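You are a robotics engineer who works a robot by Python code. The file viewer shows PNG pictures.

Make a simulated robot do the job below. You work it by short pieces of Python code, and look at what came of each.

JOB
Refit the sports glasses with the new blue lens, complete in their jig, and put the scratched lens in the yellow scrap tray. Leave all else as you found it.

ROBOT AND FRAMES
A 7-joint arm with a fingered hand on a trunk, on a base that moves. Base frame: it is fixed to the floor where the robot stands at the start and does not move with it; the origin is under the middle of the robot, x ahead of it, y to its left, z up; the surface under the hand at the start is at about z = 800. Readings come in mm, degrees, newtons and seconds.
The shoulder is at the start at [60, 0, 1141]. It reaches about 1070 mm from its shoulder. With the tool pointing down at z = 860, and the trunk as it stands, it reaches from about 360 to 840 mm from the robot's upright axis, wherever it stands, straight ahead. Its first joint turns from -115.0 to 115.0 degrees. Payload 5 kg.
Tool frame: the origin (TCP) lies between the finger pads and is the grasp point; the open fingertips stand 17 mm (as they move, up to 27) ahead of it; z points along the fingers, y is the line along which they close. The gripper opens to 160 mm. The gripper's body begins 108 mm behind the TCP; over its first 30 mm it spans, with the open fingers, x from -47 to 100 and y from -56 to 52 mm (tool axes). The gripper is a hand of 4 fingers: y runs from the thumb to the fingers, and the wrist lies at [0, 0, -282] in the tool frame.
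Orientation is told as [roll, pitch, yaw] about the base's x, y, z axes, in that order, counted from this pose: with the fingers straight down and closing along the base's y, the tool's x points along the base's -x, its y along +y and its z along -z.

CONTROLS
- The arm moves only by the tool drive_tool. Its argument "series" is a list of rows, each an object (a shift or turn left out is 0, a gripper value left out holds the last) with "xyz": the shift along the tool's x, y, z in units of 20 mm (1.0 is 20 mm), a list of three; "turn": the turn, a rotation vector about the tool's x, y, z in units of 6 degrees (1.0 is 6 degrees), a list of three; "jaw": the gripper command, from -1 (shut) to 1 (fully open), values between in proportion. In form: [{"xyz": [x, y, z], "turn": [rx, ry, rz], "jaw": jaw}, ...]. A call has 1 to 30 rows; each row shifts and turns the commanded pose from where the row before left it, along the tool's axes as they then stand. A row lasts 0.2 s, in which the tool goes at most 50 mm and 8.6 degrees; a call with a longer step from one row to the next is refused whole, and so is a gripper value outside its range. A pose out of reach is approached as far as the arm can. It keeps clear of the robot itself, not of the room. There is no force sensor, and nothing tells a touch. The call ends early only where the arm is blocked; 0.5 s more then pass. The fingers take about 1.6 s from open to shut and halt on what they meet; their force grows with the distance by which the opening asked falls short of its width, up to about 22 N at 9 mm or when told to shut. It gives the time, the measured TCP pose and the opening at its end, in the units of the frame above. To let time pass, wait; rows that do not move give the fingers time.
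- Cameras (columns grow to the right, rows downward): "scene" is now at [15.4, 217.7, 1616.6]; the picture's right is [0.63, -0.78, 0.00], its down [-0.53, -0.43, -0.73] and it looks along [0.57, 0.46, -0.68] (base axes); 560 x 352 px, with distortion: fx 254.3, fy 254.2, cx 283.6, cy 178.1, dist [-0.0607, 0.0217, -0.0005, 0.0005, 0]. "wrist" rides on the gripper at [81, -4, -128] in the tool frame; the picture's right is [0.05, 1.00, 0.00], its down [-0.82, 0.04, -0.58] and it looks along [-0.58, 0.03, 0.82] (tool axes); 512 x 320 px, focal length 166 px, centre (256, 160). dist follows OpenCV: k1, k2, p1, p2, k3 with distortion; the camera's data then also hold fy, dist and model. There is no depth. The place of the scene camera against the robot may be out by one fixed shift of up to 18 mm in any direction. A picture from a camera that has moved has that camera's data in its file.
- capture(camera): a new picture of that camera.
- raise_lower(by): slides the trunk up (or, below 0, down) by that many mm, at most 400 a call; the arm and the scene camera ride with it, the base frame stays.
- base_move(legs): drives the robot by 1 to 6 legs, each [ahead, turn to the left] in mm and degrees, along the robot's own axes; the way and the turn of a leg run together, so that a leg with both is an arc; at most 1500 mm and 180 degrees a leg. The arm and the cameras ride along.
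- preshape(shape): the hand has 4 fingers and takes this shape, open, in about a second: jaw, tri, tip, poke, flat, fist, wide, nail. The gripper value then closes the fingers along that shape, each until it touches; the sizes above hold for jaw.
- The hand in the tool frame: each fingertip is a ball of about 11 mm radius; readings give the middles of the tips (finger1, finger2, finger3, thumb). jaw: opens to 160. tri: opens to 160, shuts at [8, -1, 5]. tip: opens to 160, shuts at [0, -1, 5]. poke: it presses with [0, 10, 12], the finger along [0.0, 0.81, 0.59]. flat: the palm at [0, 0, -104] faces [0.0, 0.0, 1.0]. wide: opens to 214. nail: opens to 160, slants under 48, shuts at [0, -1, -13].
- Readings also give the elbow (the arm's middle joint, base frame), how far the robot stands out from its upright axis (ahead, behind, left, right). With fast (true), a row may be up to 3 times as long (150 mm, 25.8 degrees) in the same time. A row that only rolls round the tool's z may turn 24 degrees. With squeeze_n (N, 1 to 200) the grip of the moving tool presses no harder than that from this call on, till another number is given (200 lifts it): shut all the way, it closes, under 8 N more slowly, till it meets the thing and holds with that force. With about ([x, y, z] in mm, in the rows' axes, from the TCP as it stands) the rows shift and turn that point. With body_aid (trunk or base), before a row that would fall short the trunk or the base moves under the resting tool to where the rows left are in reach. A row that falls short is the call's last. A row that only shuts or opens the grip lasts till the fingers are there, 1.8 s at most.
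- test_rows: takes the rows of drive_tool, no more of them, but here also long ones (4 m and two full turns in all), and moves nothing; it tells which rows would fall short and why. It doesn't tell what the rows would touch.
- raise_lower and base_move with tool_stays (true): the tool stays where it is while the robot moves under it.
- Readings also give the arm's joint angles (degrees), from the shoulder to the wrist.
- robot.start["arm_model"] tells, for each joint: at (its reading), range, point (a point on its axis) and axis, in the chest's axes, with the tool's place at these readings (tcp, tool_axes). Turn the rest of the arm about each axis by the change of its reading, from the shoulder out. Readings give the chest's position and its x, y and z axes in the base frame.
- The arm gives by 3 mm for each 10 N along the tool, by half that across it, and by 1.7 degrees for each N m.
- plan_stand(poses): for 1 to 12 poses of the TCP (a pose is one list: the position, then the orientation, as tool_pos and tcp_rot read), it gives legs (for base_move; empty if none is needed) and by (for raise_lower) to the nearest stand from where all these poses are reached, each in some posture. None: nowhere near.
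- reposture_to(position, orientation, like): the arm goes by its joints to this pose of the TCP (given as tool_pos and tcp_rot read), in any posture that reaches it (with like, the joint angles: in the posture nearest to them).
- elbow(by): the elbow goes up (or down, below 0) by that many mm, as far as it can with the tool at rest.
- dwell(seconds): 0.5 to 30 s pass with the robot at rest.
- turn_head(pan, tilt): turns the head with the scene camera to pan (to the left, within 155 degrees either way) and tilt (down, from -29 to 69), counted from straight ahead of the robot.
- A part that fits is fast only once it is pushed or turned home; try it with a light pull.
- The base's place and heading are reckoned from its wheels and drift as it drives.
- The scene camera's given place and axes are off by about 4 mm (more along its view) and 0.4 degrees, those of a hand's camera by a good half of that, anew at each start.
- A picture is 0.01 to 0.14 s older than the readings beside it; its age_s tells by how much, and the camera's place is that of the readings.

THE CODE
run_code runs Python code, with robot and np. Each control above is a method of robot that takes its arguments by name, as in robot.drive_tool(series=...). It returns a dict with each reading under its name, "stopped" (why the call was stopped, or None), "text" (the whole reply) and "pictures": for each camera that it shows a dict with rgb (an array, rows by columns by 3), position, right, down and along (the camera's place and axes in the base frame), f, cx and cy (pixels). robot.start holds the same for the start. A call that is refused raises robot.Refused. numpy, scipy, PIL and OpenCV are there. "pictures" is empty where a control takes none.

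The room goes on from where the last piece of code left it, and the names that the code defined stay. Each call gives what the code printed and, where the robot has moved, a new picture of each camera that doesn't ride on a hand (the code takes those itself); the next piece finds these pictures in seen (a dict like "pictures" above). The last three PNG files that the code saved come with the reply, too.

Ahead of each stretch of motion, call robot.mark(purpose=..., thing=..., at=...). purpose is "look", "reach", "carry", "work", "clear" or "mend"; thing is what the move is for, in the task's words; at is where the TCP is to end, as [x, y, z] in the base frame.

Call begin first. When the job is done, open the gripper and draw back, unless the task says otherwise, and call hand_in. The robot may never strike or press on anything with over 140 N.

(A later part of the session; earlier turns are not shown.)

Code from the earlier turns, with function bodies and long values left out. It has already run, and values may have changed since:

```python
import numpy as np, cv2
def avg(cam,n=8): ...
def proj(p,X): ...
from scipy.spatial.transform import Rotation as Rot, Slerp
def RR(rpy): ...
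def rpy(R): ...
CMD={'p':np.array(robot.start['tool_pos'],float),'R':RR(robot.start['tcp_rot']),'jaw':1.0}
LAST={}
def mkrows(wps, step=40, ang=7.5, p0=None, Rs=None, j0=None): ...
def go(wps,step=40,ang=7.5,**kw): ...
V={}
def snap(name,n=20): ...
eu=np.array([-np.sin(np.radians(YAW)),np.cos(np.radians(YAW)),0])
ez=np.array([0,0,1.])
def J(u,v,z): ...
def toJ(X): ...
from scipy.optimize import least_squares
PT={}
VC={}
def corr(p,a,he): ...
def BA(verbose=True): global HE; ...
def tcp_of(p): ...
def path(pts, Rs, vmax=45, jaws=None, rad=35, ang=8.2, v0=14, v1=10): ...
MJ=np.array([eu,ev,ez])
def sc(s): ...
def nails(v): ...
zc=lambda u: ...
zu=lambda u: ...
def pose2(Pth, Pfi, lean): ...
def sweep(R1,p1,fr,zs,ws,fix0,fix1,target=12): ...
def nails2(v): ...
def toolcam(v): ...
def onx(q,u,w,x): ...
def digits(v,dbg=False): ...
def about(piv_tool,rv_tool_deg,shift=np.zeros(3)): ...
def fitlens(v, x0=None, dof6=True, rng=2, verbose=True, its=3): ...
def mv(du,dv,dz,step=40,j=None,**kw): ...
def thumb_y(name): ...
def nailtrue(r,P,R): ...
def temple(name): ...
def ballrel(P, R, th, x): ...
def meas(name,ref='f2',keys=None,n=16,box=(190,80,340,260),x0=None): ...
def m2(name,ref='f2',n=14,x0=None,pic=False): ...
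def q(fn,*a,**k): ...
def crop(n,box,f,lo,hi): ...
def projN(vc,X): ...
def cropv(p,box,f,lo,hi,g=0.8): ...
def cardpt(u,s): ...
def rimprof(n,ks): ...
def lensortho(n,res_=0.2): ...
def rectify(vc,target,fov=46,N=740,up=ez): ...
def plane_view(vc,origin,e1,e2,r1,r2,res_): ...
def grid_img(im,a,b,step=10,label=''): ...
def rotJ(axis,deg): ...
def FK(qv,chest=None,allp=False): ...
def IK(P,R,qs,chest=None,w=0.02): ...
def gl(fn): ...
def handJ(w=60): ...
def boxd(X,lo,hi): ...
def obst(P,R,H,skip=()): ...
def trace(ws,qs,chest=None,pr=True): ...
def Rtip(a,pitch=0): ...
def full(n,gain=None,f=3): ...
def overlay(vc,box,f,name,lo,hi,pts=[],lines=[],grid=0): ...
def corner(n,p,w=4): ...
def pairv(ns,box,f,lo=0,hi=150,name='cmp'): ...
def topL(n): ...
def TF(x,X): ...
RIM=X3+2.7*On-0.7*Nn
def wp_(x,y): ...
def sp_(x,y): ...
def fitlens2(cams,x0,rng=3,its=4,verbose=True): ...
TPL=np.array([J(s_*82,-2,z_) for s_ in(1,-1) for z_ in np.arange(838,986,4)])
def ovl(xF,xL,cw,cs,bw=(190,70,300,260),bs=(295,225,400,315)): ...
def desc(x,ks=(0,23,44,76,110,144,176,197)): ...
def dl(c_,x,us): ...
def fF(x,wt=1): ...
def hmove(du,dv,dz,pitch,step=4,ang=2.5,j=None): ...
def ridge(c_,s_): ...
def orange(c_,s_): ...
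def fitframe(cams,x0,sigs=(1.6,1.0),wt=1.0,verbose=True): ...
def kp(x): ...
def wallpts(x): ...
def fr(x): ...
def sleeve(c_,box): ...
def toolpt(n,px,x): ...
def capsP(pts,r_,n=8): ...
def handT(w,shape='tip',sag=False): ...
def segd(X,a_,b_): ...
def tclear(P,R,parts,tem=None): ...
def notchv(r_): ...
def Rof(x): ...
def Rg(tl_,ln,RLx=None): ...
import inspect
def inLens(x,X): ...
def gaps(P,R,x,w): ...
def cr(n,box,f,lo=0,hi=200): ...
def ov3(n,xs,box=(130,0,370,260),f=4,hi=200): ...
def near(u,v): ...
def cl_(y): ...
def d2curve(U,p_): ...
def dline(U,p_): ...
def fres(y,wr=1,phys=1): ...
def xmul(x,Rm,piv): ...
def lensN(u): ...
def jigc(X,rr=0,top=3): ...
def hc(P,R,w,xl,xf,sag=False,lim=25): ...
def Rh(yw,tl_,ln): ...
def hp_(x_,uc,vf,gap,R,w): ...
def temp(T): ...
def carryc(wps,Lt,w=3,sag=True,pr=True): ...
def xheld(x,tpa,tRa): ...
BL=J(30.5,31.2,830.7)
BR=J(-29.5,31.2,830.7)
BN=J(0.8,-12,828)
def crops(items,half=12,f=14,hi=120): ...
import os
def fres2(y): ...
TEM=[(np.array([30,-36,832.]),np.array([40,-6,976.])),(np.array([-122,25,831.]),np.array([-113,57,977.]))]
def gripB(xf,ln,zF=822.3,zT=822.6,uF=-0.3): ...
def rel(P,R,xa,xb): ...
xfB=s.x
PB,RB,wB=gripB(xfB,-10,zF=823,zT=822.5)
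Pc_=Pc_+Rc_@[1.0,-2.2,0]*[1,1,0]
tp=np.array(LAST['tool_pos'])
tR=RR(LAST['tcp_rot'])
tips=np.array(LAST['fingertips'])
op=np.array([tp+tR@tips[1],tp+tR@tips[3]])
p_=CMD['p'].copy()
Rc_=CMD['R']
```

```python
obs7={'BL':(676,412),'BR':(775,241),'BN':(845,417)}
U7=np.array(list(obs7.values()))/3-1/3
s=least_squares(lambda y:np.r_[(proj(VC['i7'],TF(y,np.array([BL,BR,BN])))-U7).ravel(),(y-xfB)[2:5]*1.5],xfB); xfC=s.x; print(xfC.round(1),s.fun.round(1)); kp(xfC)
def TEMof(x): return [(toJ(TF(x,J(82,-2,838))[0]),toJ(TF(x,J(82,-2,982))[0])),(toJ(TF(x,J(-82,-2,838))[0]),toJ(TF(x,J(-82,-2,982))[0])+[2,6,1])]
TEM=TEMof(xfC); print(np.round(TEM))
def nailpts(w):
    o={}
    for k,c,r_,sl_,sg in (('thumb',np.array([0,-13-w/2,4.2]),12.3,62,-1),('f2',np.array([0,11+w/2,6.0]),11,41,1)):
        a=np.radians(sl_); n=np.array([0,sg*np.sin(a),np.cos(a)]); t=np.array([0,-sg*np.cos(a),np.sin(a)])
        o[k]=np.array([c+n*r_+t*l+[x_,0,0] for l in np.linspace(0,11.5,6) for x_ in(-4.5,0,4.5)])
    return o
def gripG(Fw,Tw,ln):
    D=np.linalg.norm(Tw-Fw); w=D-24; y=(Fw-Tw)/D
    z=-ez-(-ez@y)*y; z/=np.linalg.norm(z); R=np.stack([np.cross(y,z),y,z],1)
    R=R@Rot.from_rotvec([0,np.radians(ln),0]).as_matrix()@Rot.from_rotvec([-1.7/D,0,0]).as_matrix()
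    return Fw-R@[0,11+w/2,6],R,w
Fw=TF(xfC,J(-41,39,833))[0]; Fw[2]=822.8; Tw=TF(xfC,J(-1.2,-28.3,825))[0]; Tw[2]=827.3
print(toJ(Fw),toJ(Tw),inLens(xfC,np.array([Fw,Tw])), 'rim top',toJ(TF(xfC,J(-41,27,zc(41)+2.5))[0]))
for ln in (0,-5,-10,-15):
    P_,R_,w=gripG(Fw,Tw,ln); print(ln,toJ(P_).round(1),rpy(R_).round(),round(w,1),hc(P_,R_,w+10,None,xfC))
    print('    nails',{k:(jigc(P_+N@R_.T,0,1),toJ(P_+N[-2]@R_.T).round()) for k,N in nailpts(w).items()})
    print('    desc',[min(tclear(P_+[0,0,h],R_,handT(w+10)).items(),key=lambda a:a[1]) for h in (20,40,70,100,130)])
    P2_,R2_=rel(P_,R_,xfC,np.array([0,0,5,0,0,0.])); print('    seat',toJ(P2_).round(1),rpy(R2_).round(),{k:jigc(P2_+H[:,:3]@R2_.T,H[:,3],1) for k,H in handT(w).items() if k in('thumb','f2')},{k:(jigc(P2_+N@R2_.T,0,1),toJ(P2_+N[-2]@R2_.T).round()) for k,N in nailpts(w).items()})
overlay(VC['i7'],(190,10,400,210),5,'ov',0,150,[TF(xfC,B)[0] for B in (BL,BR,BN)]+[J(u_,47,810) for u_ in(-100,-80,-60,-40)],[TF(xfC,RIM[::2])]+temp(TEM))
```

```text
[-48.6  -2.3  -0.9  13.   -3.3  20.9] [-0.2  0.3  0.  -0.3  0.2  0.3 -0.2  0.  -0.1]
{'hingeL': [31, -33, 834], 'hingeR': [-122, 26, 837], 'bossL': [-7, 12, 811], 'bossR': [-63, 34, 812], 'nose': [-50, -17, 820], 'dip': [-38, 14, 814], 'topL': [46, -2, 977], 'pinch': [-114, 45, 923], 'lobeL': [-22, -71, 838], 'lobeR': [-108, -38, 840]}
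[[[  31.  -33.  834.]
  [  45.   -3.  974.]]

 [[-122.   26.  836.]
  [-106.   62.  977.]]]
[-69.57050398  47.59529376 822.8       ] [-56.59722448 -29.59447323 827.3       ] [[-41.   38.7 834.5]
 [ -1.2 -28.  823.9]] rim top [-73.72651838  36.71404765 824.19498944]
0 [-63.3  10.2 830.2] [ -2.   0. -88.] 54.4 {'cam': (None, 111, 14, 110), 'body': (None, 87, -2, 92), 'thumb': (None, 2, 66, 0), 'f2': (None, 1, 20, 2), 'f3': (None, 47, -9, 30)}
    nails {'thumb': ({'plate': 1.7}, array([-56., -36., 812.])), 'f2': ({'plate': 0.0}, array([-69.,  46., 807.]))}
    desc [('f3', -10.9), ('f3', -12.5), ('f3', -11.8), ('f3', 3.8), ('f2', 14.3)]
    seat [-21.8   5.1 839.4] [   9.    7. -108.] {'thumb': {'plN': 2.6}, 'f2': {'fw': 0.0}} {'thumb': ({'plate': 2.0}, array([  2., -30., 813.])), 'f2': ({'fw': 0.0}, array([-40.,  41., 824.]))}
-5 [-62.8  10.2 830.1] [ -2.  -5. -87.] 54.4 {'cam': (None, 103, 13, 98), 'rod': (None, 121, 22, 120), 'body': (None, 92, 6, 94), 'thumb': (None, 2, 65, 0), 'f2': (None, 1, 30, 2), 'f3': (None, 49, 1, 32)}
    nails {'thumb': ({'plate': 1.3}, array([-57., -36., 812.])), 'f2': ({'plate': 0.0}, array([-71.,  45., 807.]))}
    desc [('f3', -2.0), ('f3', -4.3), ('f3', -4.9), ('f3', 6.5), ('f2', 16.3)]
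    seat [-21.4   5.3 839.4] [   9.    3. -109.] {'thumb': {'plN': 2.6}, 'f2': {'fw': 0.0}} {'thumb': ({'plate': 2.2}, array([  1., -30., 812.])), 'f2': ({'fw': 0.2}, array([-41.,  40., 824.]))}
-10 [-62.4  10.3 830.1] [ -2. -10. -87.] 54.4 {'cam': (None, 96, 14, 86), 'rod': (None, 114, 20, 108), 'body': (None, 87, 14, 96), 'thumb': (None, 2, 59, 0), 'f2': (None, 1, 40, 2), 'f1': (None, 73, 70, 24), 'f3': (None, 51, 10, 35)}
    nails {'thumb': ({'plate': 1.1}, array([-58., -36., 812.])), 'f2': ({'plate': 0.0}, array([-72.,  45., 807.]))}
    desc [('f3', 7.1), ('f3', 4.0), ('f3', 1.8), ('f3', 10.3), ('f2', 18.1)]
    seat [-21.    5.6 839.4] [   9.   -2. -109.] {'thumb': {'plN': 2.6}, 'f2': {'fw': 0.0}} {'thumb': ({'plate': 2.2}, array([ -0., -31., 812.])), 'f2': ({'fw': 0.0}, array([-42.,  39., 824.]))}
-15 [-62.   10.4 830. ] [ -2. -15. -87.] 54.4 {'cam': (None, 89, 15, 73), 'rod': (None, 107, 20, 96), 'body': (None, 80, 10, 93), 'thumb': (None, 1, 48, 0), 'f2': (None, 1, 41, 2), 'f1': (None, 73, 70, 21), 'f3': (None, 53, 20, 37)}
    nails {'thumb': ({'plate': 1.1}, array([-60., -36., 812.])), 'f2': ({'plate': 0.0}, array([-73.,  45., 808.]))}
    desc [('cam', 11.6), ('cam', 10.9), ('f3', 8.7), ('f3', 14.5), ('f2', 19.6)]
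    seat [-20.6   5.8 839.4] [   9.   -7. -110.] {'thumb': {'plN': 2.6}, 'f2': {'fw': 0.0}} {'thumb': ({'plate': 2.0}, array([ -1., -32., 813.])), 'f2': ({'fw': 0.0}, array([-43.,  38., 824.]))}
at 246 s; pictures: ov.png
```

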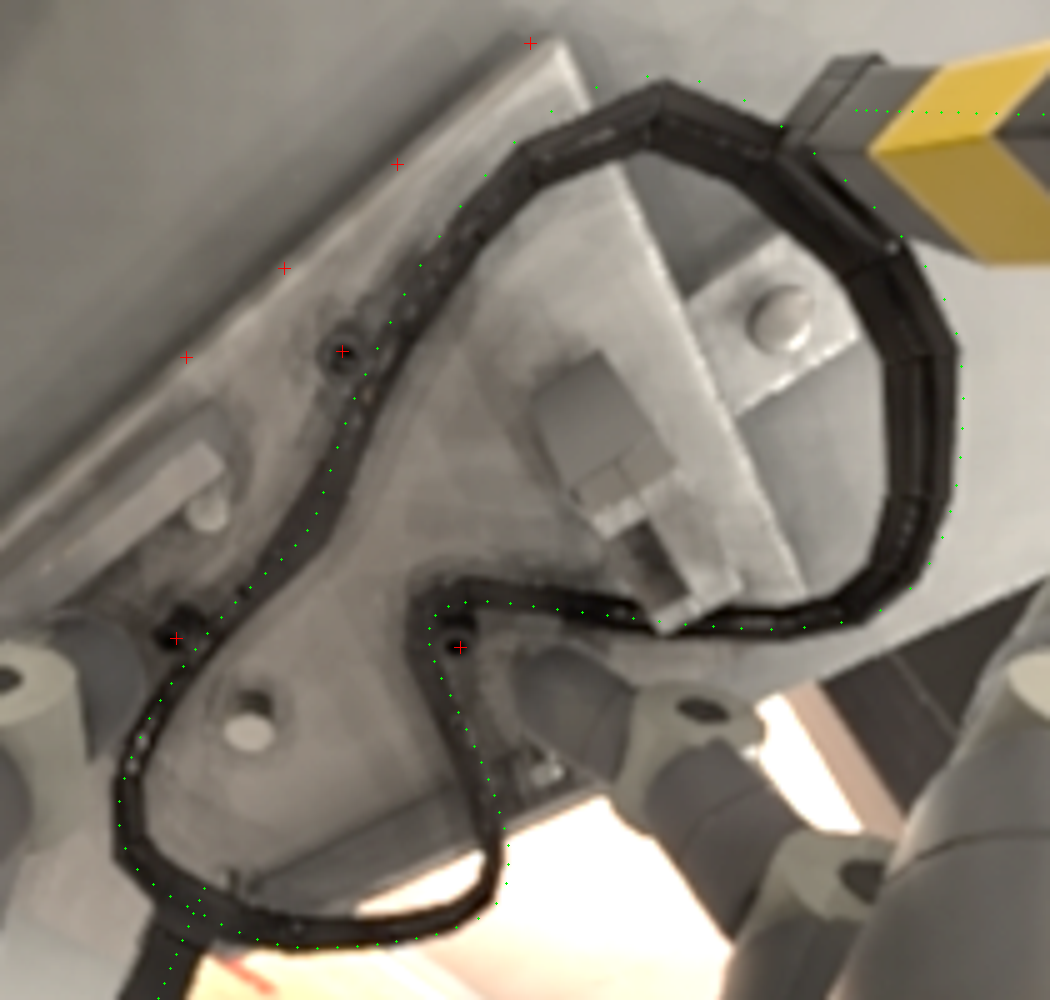

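```python
Tw=TF(xfC,J(-41.8,40,833))[0]; Tw[2]=822.6; Fw=TF(xfC,J(-1.2,-27,825))[0]; Fw[2]=827.2
print(toJ(Fw),toJ(Tw)); print({k:LAST[k] for k in LAST if 'elbow' in k})
for ln in (0,5,10,15):
    P_,R_,w=gripG(Fw,Tw,ln); print(ln,toJ(P_).round(1),rpy(R_).round(),round(w,1),hc(P_,R_,w+10,None,xfC),hc(P_,R_,w,None,xfC,sag=True).get('f1'),hc(P_,R_,w,None,xfC,sag=True).get('f3'))
    print('    nails',{k:(jigc(P_+N@R_.T,0,1),toJ(P_+N[-2]@R_.T).round()) for k,N in nailpts(w).items()})
    print('    desc',[min(tclear(P_+[0,0,h],R_,handT(w+10)).items(),key=lambda a:a[1]) for h in (20,40,70,100,130)])
    P2_,R2_=rel(P_,R_,xfC,np.array([0,0,5,0,0,0.])); print('    seat',toJ(P2_).round(1),rpy(R2_).round(),{k:jigc(P2_+H[:,:3]@R2_.T,H[:,3],1) for k,H in handT(w,sag=True).items() if k in('thumb','f2','f1','f3')},{k:(jigc(P2_+N@R2_.T,0,1),toJ(P2_+N[-2]@R2_.T).round()) for k,N in nailpts(w).items()})
    t_=robot.test_rows(series=mkrows([(CMD['p']+[0,0,100],None,None),(P_+[0,0,100],R_,None),(P_,R_,None),(P_+[0,0,40],R_,None),(P2_+[0,0,30],R2_,None),(P2_,R2_,None)],step=200,ang=30)[0]); print('   ',t_['text'][:330])
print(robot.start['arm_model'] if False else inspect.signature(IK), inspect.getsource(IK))
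```

```text
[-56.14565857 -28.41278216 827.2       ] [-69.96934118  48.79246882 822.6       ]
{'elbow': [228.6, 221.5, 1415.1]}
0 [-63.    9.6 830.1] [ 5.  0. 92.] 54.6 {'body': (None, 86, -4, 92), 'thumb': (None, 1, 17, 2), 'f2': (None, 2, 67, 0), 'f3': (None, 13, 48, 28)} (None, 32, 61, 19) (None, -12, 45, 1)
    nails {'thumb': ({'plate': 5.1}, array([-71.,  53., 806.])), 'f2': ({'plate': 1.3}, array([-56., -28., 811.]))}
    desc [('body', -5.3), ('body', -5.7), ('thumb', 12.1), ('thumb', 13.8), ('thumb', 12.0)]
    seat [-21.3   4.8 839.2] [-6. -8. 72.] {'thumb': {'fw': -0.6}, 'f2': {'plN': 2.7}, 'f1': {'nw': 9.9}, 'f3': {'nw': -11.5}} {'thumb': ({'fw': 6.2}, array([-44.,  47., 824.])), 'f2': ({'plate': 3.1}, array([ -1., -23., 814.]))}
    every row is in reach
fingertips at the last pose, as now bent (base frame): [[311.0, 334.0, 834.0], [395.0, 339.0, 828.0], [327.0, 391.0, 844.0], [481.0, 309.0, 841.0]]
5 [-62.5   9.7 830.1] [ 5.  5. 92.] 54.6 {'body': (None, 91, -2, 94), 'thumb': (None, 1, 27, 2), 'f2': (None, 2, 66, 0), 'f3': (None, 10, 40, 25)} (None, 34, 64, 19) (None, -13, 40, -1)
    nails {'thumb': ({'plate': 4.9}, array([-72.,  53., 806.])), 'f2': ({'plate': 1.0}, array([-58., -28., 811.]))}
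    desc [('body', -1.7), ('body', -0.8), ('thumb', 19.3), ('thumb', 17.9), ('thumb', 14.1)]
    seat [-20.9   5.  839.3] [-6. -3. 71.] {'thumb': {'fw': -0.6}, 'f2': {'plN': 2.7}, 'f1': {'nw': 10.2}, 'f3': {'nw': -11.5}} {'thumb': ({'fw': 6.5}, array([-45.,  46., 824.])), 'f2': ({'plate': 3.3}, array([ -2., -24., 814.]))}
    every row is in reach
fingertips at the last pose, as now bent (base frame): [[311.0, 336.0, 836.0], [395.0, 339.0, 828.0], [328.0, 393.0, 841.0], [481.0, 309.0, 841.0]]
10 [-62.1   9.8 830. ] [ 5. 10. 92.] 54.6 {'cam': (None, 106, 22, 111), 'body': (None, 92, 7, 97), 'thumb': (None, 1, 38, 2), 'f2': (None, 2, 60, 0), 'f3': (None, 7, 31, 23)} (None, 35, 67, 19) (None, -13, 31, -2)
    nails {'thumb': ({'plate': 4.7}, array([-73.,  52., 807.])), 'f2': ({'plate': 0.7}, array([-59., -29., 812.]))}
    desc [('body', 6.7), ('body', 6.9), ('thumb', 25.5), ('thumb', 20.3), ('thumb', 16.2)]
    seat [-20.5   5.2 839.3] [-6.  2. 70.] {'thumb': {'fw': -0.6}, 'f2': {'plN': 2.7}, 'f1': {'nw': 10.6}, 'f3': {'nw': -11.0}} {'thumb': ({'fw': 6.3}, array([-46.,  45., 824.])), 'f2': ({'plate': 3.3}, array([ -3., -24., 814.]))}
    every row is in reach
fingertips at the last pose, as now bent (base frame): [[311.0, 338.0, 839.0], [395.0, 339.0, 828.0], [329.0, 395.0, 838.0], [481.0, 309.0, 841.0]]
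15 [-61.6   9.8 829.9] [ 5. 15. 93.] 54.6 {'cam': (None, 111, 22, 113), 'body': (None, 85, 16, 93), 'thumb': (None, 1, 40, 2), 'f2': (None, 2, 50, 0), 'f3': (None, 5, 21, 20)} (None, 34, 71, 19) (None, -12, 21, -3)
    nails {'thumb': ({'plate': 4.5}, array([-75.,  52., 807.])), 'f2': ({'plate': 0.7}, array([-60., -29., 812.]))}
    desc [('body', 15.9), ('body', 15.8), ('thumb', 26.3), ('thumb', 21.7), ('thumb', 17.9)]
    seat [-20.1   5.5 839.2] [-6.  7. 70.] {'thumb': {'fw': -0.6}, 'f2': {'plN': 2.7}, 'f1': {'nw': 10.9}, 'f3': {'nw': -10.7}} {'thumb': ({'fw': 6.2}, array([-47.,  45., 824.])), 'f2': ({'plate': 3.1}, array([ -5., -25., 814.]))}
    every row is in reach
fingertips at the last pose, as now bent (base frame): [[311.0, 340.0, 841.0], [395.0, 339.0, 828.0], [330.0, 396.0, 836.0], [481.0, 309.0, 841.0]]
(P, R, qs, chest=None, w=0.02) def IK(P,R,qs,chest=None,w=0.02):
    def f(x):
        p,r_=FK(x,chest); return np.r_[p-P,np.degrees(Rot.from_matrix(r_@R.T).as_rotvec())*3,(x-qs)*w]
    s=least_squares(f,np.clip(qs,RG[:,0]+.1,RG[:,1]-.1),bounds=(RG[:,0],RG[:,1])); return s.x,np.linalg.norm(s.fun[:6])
at 246 s; pictures: scene
```

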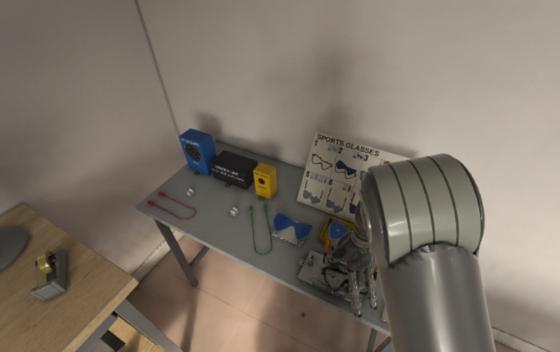

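```python
Fw=TF(xfC,J(-41,39,833))[0]; Fw[2]=822.8; Tw=TF(xfC,J(-1.0,-28.3,825))[0]; Tw[2]=827.3
for ln in (-12,-13.5,-15):
    P_,R_,w=gripG(Fw,Tw,ln); Pa=P_+R_@[0,2.3,0]
    print(ln,[ {k:round(v_) for k,v_ in tclear(Pa+[0,0,h]+eu*du,R_,handT(66)).items() if v_<22} for h,du in ((0,0),(15,0),(30,2),(45,4),(60,6),(80,7),(110,7),(140,7))])
    print('   sag',{k:round(v_) for k,v_ in tclear(P_,R_,handT(w,sag=True)).items() if v_<22})
PG,RGr,wG=gripG(Fw,Tw,-14); Pa=PG+RGr@[0,2.3,0]; pa=toJ(Pa); pc=toJ(CMD['p'])
Rmid=rotJ(ez,62)@CMD['R']
W=path([J(pc[0],pc[1],1012),J(-40,5,1016),J(pa[0]+7,pa[1],1012),J(pa[0]+7,pa[1],905)],[(0.42,CMD['R']),(0.56,Rmid),(0.72,RGr)],vmax=40,jaws=[(0.3,66/80-1),(1,66/80-1)],rad=25,v0=10)
for wp in W:
    tc=tclear(wp[0],wp[1],handT(68)); k=min(tc,key=tc.get); print(toJ(wp[0]).round(),rpy(wp[1]).round(),k,tc[k])
print(len(W),robot.test_rows(series=mkrows(W,ang=8.3)[0])['text'][:60])
```

```text
-12 [{'cam': 16, 'body': 17, 'f3': 14}, {'cam': 14, 'rod': 20, 'body': 16, 'f3': 12}, {'cam': 14, 'rod': 21, 'body': 18, 'f3': 11}, {'cam': 13, 'body': 22, 'f3': 11}, {'cam': 19, 'f3': 10}, {'f3': 12}, {'f3': 21}, {}]
   sag {'cam': 14, 'rod': 20, 'body': 18, 'f3': 14}
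-13.5 [{'cam': 17, 'body': 15, 'f3': 17}, {'cam': 14, 'rod': 20, 'body': 18, 'f3': 14}, {'cam': 14, 'rod': 21, 'body': 19, 'f3': 14}, {'cam': 13, 'body': 20, 'f3': 13}, {'cam': 18, 'body': 22, 'f3': 13}, {'f3': 14}, {}, {}]
   sag {'cam': 14, 'rod': 20, 'body': 14, 'f3': 17}
-15 [{'cam': 17, 'body': 10, 'f3': 20}, {'cam': 14, 'rod': 20, 'body': 14, 'f3': 17}, {'cam': 13, 'rod': 21, 'body': 16, 'f3': 16}, {'cam': 13, 'body': 17, 'f3': 16}, {'cam': 16, 'body': 19, 'f3': 15}, {'f3': 16}, {}, {}]
   sag {'cam': 15, 'rod': 20, 'body': 10, 'f3': 19}
[-25.  -8. 843.] [  2. -10. 150.] cam 2.1
[-25.  -8. 860.] [  2. -10. 150.] cam 1.8
[-25.  -8. 889.] [  2. -10. 150.] cam 9.2
[-25.  -8. 929.] [  2. -10. 150.] thumb 27.1
[-25.  -8. 969.] [  2. -10. 155.] thumb 20.0
[-25.  -8. 975.] [  2. -10. 163.] thumb 13.7
[-25.  -8. 981.] [  2. -10. 171.] thumb 8.9
[-25.  -8. 986.] [  2. -10. 179.] thumb 6.6
[-25.  -8. 992.] [   2.  -10. -173.] thumb 7.8
[-26.  -8. 998.] [   2.  -10. -165.] thumb 12.2
[ -26.   -7. 1003.] [   2.  -10. -157.] thumb 18.7
[ -28.   -6. 1008.] [   2.  -10. -149.] thumb 26.2
[ -31.   -3. 1013.] [   1.  -11. -141.] thumb 34.4
[ -36.    1. 1015.] [   1.  -11. -133.] f2 39.6
[ -41.    5. 1015.] [   1.  -12. -125.] f2 34.2
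[ -47.    8. 1014.] [   0.  -12. -117.] f2 29.2
[ -51.   11. 1011.] [  -0.  -13. -110.] f2 24.5
[ -54.   12. 1005.] [  -1.  -13. -102.] f2 21.8
[-55.  12. 999.] [ -2. -14. -94.] f2 22.2
[-55.  13. 959.] [ -2. -14. -87.] f2 26.2
[-55.  13. 927.] [ -2. -14. -87.] f3 17.9
[-55.  13. 908.] [ -2. -14. -87.] f3 14.5
[-55.  13. 905.] [ -2. -14. -87.] f3 14.5
23 every row is in reach
fingertips at the last pose, as now be
at 246 s; pictures: scene
```

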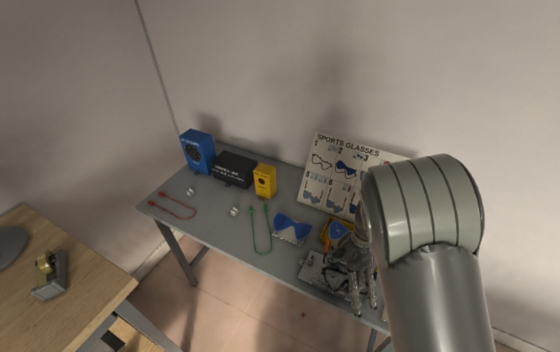

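```python
W=path([J(-20,-9,852),J(-20,-9,900),J(-33,-4,1016),J(-44,6,1022),J(pa[0]+7,pa[1],1014),J(pa[0]+7,pa[1],905)],[(0.45,CMD['R']),(0.58,Rmid),(0.73,RGr)],vmax=40,jaws=[(0.3,CMD['jaw']),(0.4,66/80-1),(1,66/80-1)],rad=25,v0=8)
print([round(min(tclear(wp[0],wp[1],handT(68)).values())) for wp in W],len(W))
robot.mark(purpose='mend',thing='frame of the glasses',at=PG.round().tolist())
go(W,ang=8.3)
snap('j1'); VC['j1']=corr(V['j1'],np.zeros(6),HE); V['sj1']=avg('scene',10)
overlay(VC['j1'],(0,0,512,320),3,'ov',0,170,[TF(xfC,B)[0] for B in (BL,BR,BN)]+[PT['wFR'],J(0.8,-12,819)],[TF(xfC,RIM[::2])]+temp(TEM))
overlay(sc(V['sj1']),(290,200,420,320),9,'ov2',0,170,[],temp(TEM)+[TF(xfC,RIM[::3])])
```

```text
[4, 5, 5, 26, 26, 23, 18, 16, 16, 18, 22, 28, 36, 42, 36, 30, 25, 21, 20, 21, 26, 18, 14, 14] 24
t 251.0 pos [450.6, 292.0, 906.5] rot [-1.8, -14.0, -86.8] w 66.1 stop None | cmd [450.9 291.6 905. ] [ -2.1 -14.  -86.8]
  tips [[30.1, 124.4, -15.1], [0.0, 42.9, 6.6], [-30.0, 124.9, -15.0], [0.4, -46.2, 4.0]] q [-51.1, 33.3, -10.9, 105.1, -21.3, 61.3, 25.2] chest [-0.6, -0.1, 1141.5]
std 4.040242362003739
j1 cam [ 444.6  402.5 1009.6] in tool [  82.4   -3.8 -126.8]
std 0.728485085151389
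at 251 s; pictures: scene, ov.png, ov2.png
```

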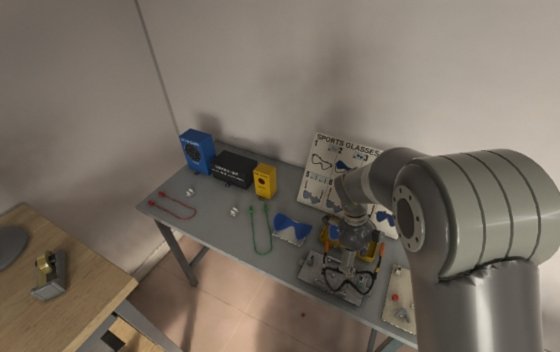

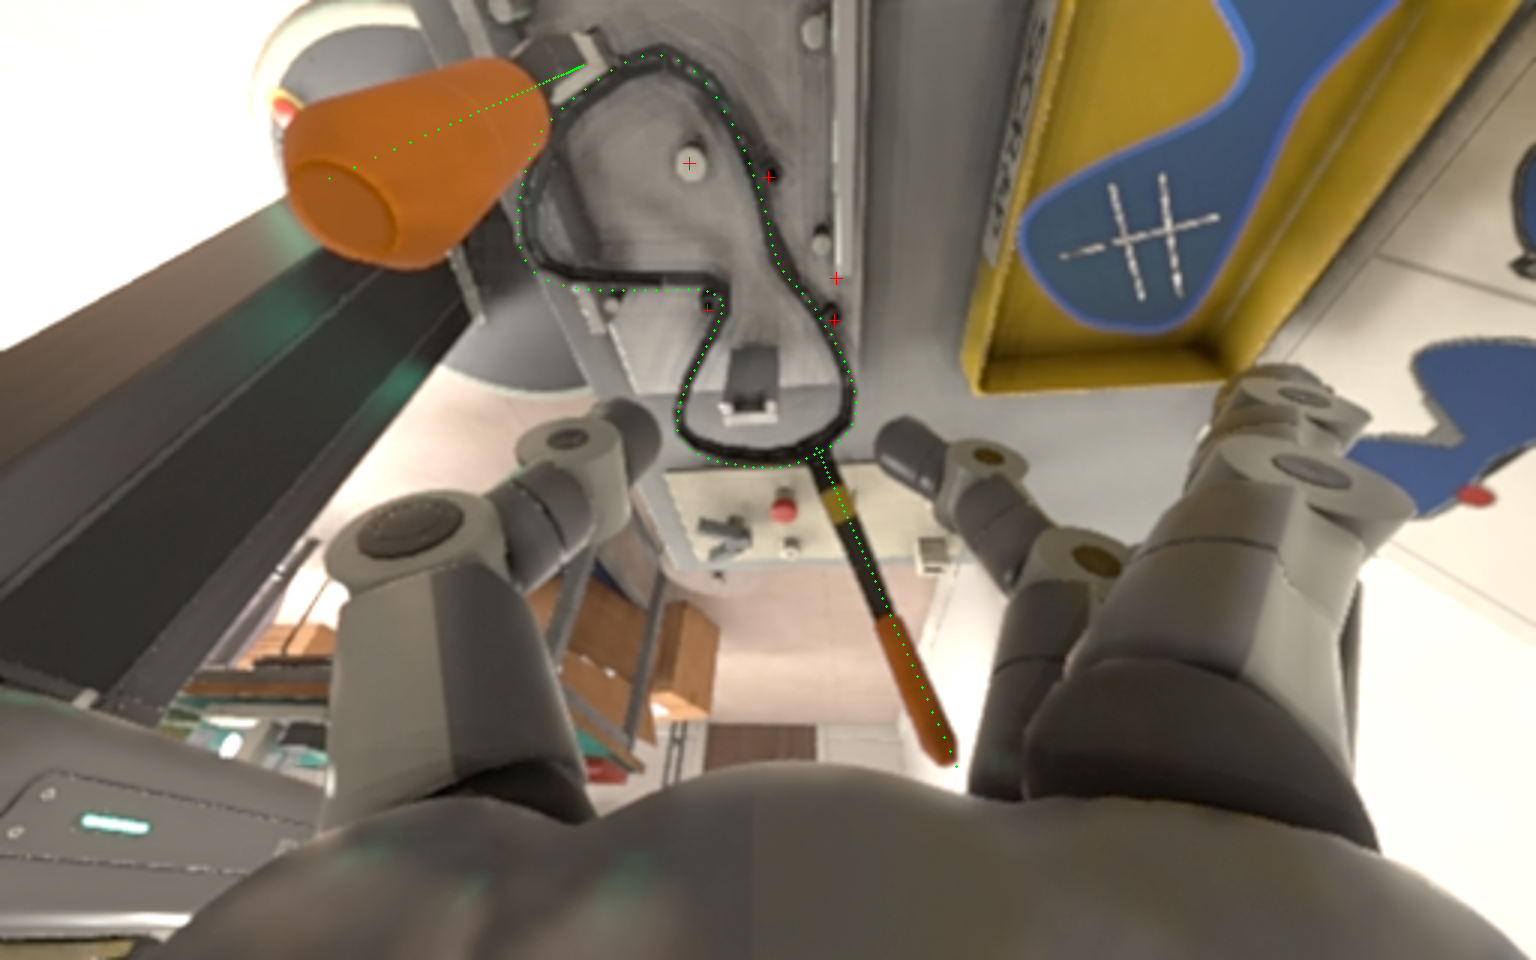

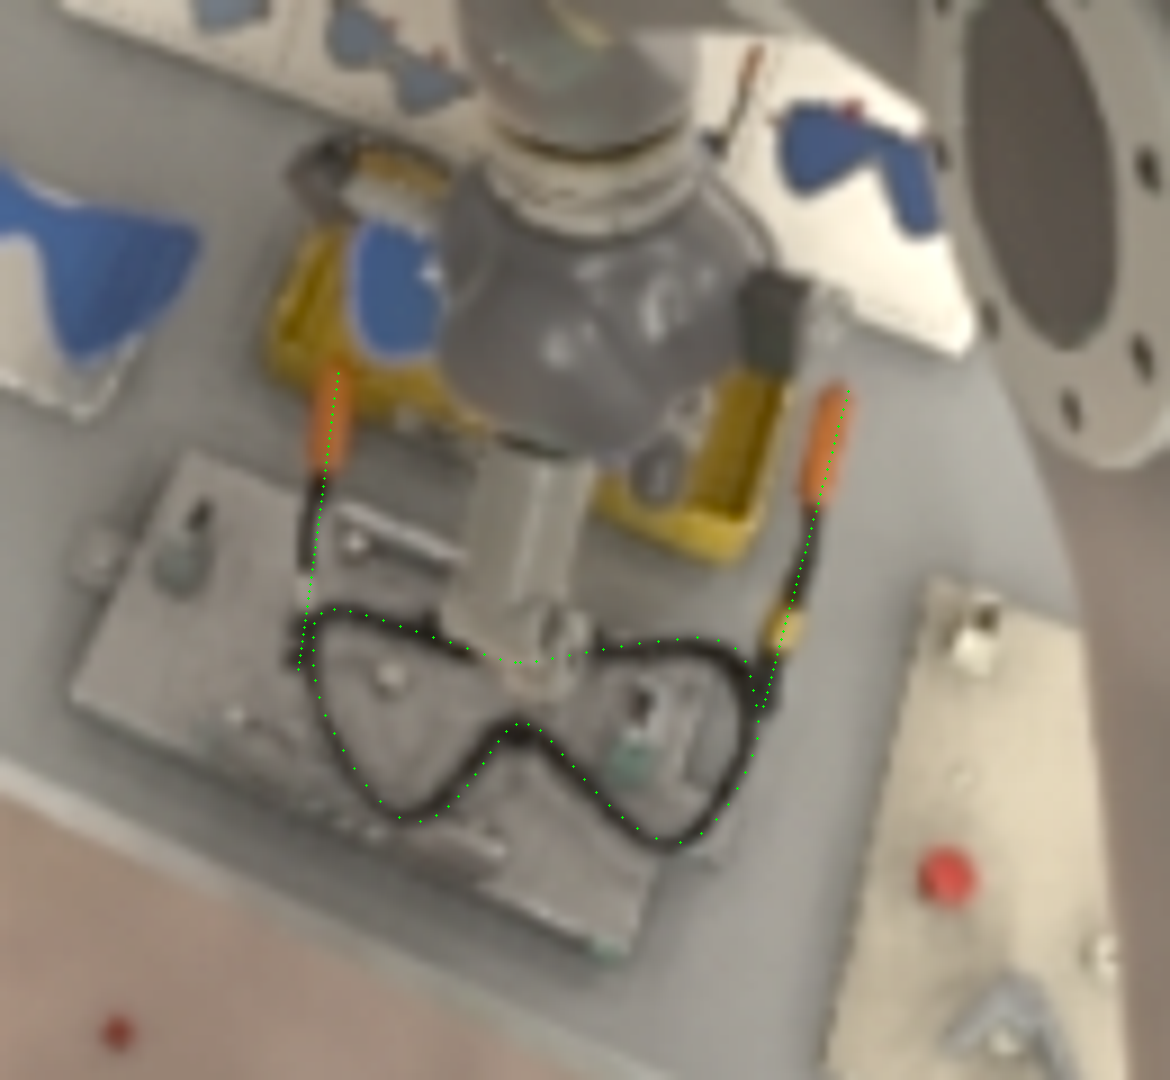

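```python
PT['plN']=J(0.8,-12,819)
keys=['jigFR','jigNR','wFR','plN']
crops([('j1',PT[k]) for k in keys]+[('j1',TF(xfC,B)[0]) for B in (BL,BR,BN)]+[('i7',TF(xfC,B)[0]) for B in (BL,BR,BN)]+[('i7',PT[k]) for k in ('jigFR','wFR','plN')],half=10,f=16,hi=130); os.remove('/tmp/tmp.png')
```

```text
at 251 s; pictures: crops.png
```

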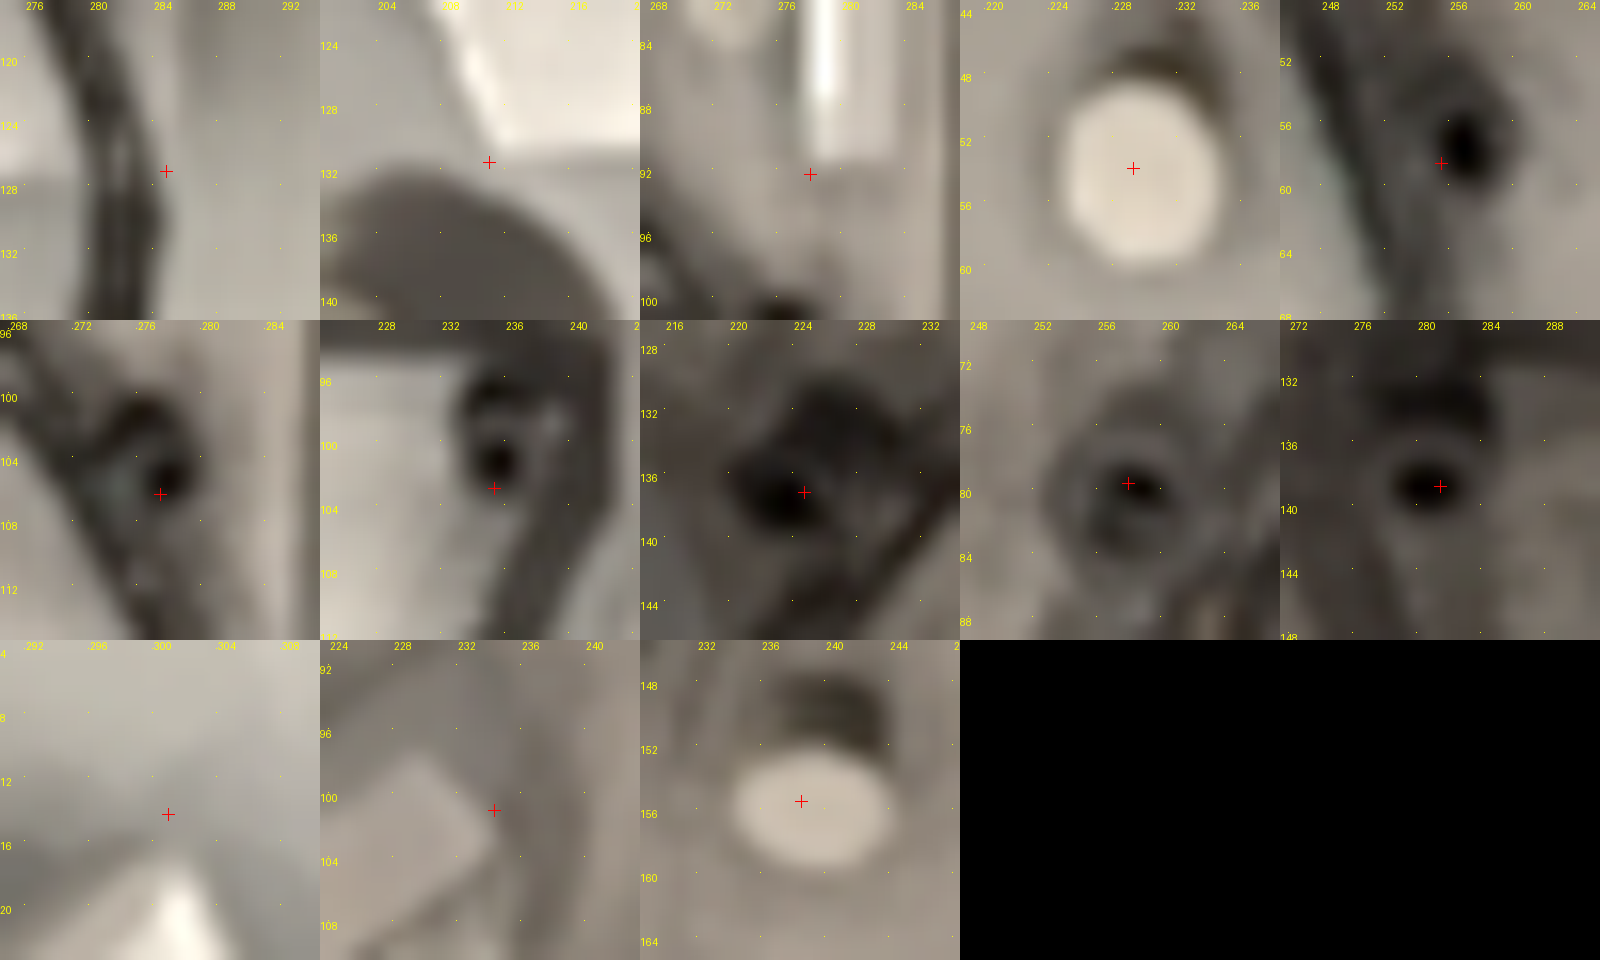

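```python
BT=[]
for B,a,b in ((BL,(1.15,-.65),(-2.15,-1.2)),(BR,(.15,-.7),(-.85,-.5)),(BN,(-.1,-1.3),(-1.45,-1.6))):
    X0=TF(xfC,B)[0]; o=[(n,np.array(proj(VC[n],X0)).ravel()+d_) for n,d_ in (('j1',a),('i7',b))]
    s=least_squares(lambda X:np.concatenate([np.array(proj(VC[n],X)).ravel()-p_ for n,p_ in o]),X0); BT.append(s.x); print(toJ(s.x).round(1),toJ(X0).round(1),s.fun.round(1))
s=least_squares(lambda y:np.r_[(TF(y,np.array([BL,BR,BN]))-np.array(BT)).ravel(),(y-xfC)[3:5]*0.5],xfC); xfD=s.x; print(xfD.round(1),s.fun.round(1))
Fw=TF(xfD,J(-41,39,833))[0]; Fw[2]=822.5; Tw=TF(xfD,J(-0.6,-28.3,825))[0]; Tw[2]=827.3
PG,RGr,wG=gripG(Fw,Tw,-13.5); Pa=PG+RGr@[0,2.5,0]; pa=toJ(Pa); print(toJ(Fw),toJ(Tw),wG,pa,hc(Pa,RGr,66,None,xfD),{k:(jigc(Pa+N@RGr.T,0,1),toJ(Pa+N[-2]@RGr.T).round()) for k,N in nailpts(66).items()})
W=path([J(pa[0]+5,pa[1],880),J(pa[0]+1,pa[1],850),J(pa[0],pa[1],pa[2]+11)],[(0.5,RGr)],vmax=18,v0=10,v1=5)
print([round(min(tclear(wp[0],wp[1],handT(68)).values())) for wp in W])
go(W)
snap('j2'); VC['j2']=corr(V['j2'],np.zeros(6),HE)
tp=np.array(LAST['tool_pos']);tR=RR(LAST['tcp_rot']); tips=np.array(LAST['fingertips']); print(MJ@(tp-Pa))
op=np.array([tp+tR@tips[1],tp+tR@tips[3]]); print(toJ(op).round(1))
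overlay(VC['j2'],(170,60,340,200),7,'ov',0,150,[TF(xfD,B)[0] for B in (BL,BR,BN)]+[PT['wFR'],PT['plN']]+list(op),[TF(xfD,RIM[::2]),[J(u_,47,810) for u_ in range(-104,-20,3)]])
```

```text
[ -5.2  16.  819.6] [ -5.8  14.3 819.8] [ 0.5 -0.2  0.4  0.2]
[-61.3  36.2 819.8] [-61.8  35.9 820.7] [ 0.1 -0.   0.   0. ]
[-48.  -14.7 825.1] [-48.8 -14.9 827.6] [ 0.4 -0.3  0.3  0.2]
[-47.7  -1.9  -2.8  11.6  -2.5  19.9] [-0.3 -0.1 -0.4  0.1 -0.2 -0.1  0.2  0.3  0.5 -0.7  0.4]
[-69.61130186  47.80596974 822.5       ] [-54.78126505 -29.48454979 827.3       ] 54.84665117508588 [-61.69240107  13.00652905 829.76465821] {'cam': (None, 92, 19, 78), 'body': (None, 84, 14, 95), 'thumb': (None, 1, 50, 2), 'f2': (None, 4, 42, 4), 'f1': (None, 75, 75, 22), 'f3': (None, 55, 17, 36)} {'thumb': ({'plate': 1.2}, array([-57., -39., 812.])), 'f2': ({'plate': 5.3}, array([-74.,  53., 807.]))}
[13, 13, 14, 14, 15]
t 252.5 pos [453.8, 285.5, 842.4] rot [-2.3, -13.6, -87.6] w 66.1 stop None | cmd [452.6 285.5 840.8] [ -2.4 -13.5 -88. ]
  tips [[30.1, 124.4, -15.1], [0.0, 42.9, 6.6], [-30.0, 124.9, -15.0], [0.4, -46.2, 4.0]] q [-49.3, 39.9, -10.0, 105.5, -17.8, 53.0, 27.9] chest [-0.7, -0.3, 1141.5]
std 3.1746913434187713
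j2 cam [449.8 396.2 947.1] in tool [  83.    -4.5 -127.7]
[-0.20014288  1.1342985  12.63534179]
[[-70.9  55.8 834.3]
 [-54.3 -31.6 840.2]]
at 252 s; pictures: scene, ov.png
```

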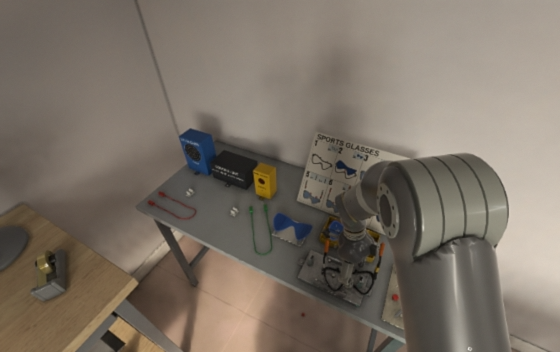

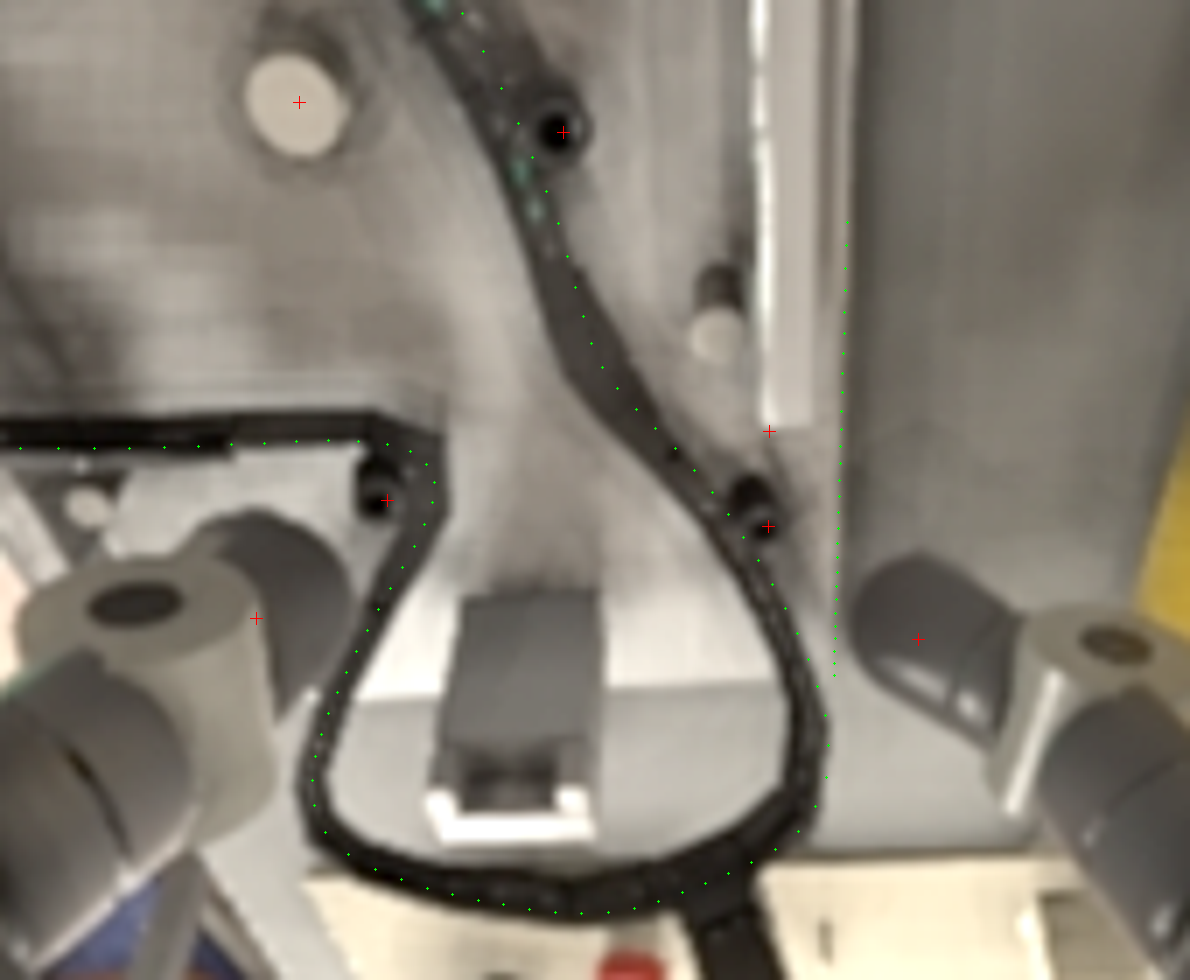

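```python
Pa2=Pa+MJ.T@[-1,-2,-0.8]
go([(Pa2+[0,0,7],RGr,None),(Pa2,RGr,None)],step=3.6)
snap('j3'); VC['j3']=corr(V['j3'],np.zeros(6),HE)
tp=np.array(LAST['tool_pos']);tR=RR(LAST['tcp_rot']); tips=np.array(LAST['fingertips']); print(MJ@(tp-Pa),MJ@(tcp_of(VC['j3'])[0]-Pa))
op=np.array([tp+tR@tips[1],tp+tR@tips[3]]); print(toJ(op).round(1),inLens(xfD,op))
overlay(VC['j3'],(170,60,340,200),7,'ov',0,150,[TF(xfD,B)[0] for B in (BL,BR,BN)]+[PT['wFR'],PT['plN']]+list(op),[TF(xfD,RIM[::2]),[J(u_,47,810) for u_ in range(-104,-20,3)]])
```

```text
t 253.5 pos [451.7, 284.9, 829.7] rot [-2.3, -13.5, -87.7] w 66.2 stop None | cmd [450.9 284.1 829. ] [ -2.4 -13.5 -88. ]
  tips [[30.1, 124.4, -15.1], [0.0, 42.9, 6.6], [-30.0, 124.9, -15.0], [0.4, -46.2, 4.0]] q [-49.2, 41.1, -9.9, 105.8, -17.3, 51.2, 28.5] chest [-0.6, -0.2, 1141.5]
std 2.526159401136697
j3 cam [448.3 393.9 934.8] in tool [  81.5   -4.1 -127.6]
[-0.35041689 -1.04455848 -0.06465821] [-0.83523776 -1.55137109 -0.77197985]
[[-71.1  53.6 821.6]
 [-54.3 -33.7 827.5]] [[-44.4  43.6 835.2]
 [  1.2 -32.4 825.7]]
at 254 s; pictures: scene, ov.png
```

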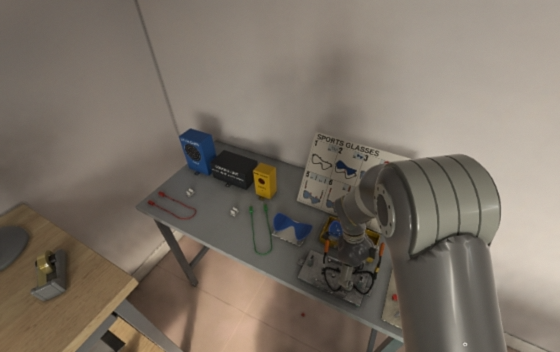

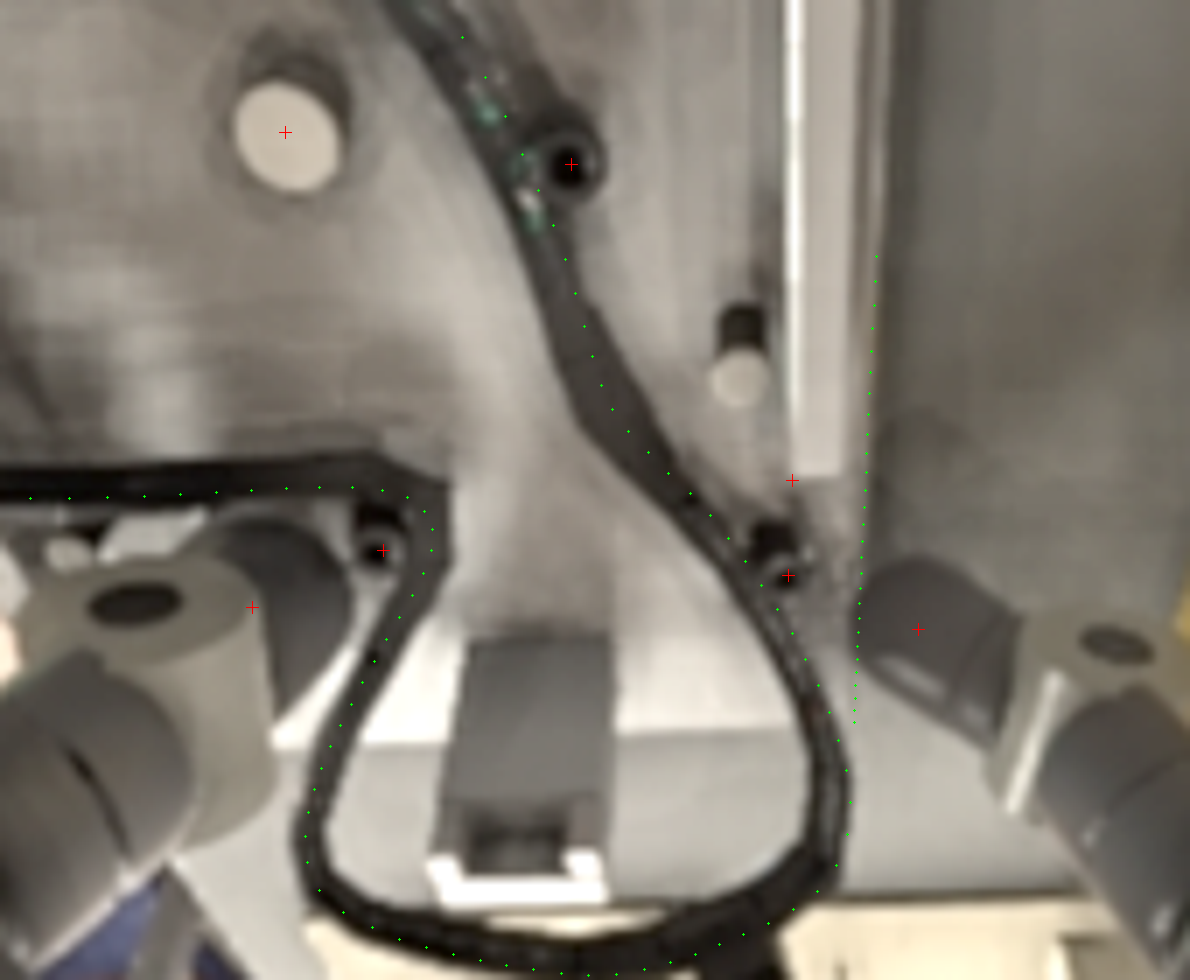

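```python
p_=CMD['p'].copy(); yh=RGr@[0,1,0]; yh[2]=0; p2=p_+yh*3.2
go([(p_+yh*1.5,None,60/80-1),(p2,None,55/80-1),(p2,None,49.5/80-1),(p2,None,None),(p2,None,None),(p2+[0,0,3],None,None),(p2+[0,0,7],None,None),(p2+[0,0,13],None,None)],step=6.5)
snap('j4'); VC['j4']=corr(V['j4'],np.zeros(6),HE); V['sj4']=avg('scene',10)
xj4=fitframe([VC['j4'],sc(V['sj4'])],xfD+[-0.5,4,12,0,0,0],sigs=(2.0,1.4),wt=1.0)
pairv(['j3','j4'],(120,20,340,260),4)
overlay(sc(V['sj4']),(290,200,420,320),9,'ov2',0,170,[],[TF(xj4,TPL),TF(xj4,RIM[::3])])
```

```text
t 255.7 pos [455.2, 284.9, 842.9] rot [-2.2, -13.5, -88.2] w 51.9 stop None | cmd [454.1 284.1 842. ] [ -2.4 -13.5 -88. ]
  tips [[30.0, 100.0, 3.0], [0.1, 35.7, 6.1], [-30.1, 95.3, 5.0], [0.3, -39.2, 4.1]] q [-49.1, 39.8, -10.1, 105.5, -17.8, 53.0, 28.0] chest [-0.6, -0.2, 1141.5]
std 3.5682074129084573
j4 cam [452.5 394.1 948.4] in tool [  81.6   -4.2 -128. ]
std 0.7287312605837142
frame [-47.7   3.7   5.8  16.7  -3.4  20. ] score 73.2
at 256 s; pictures: scene, cmp.png, ov2.png
```

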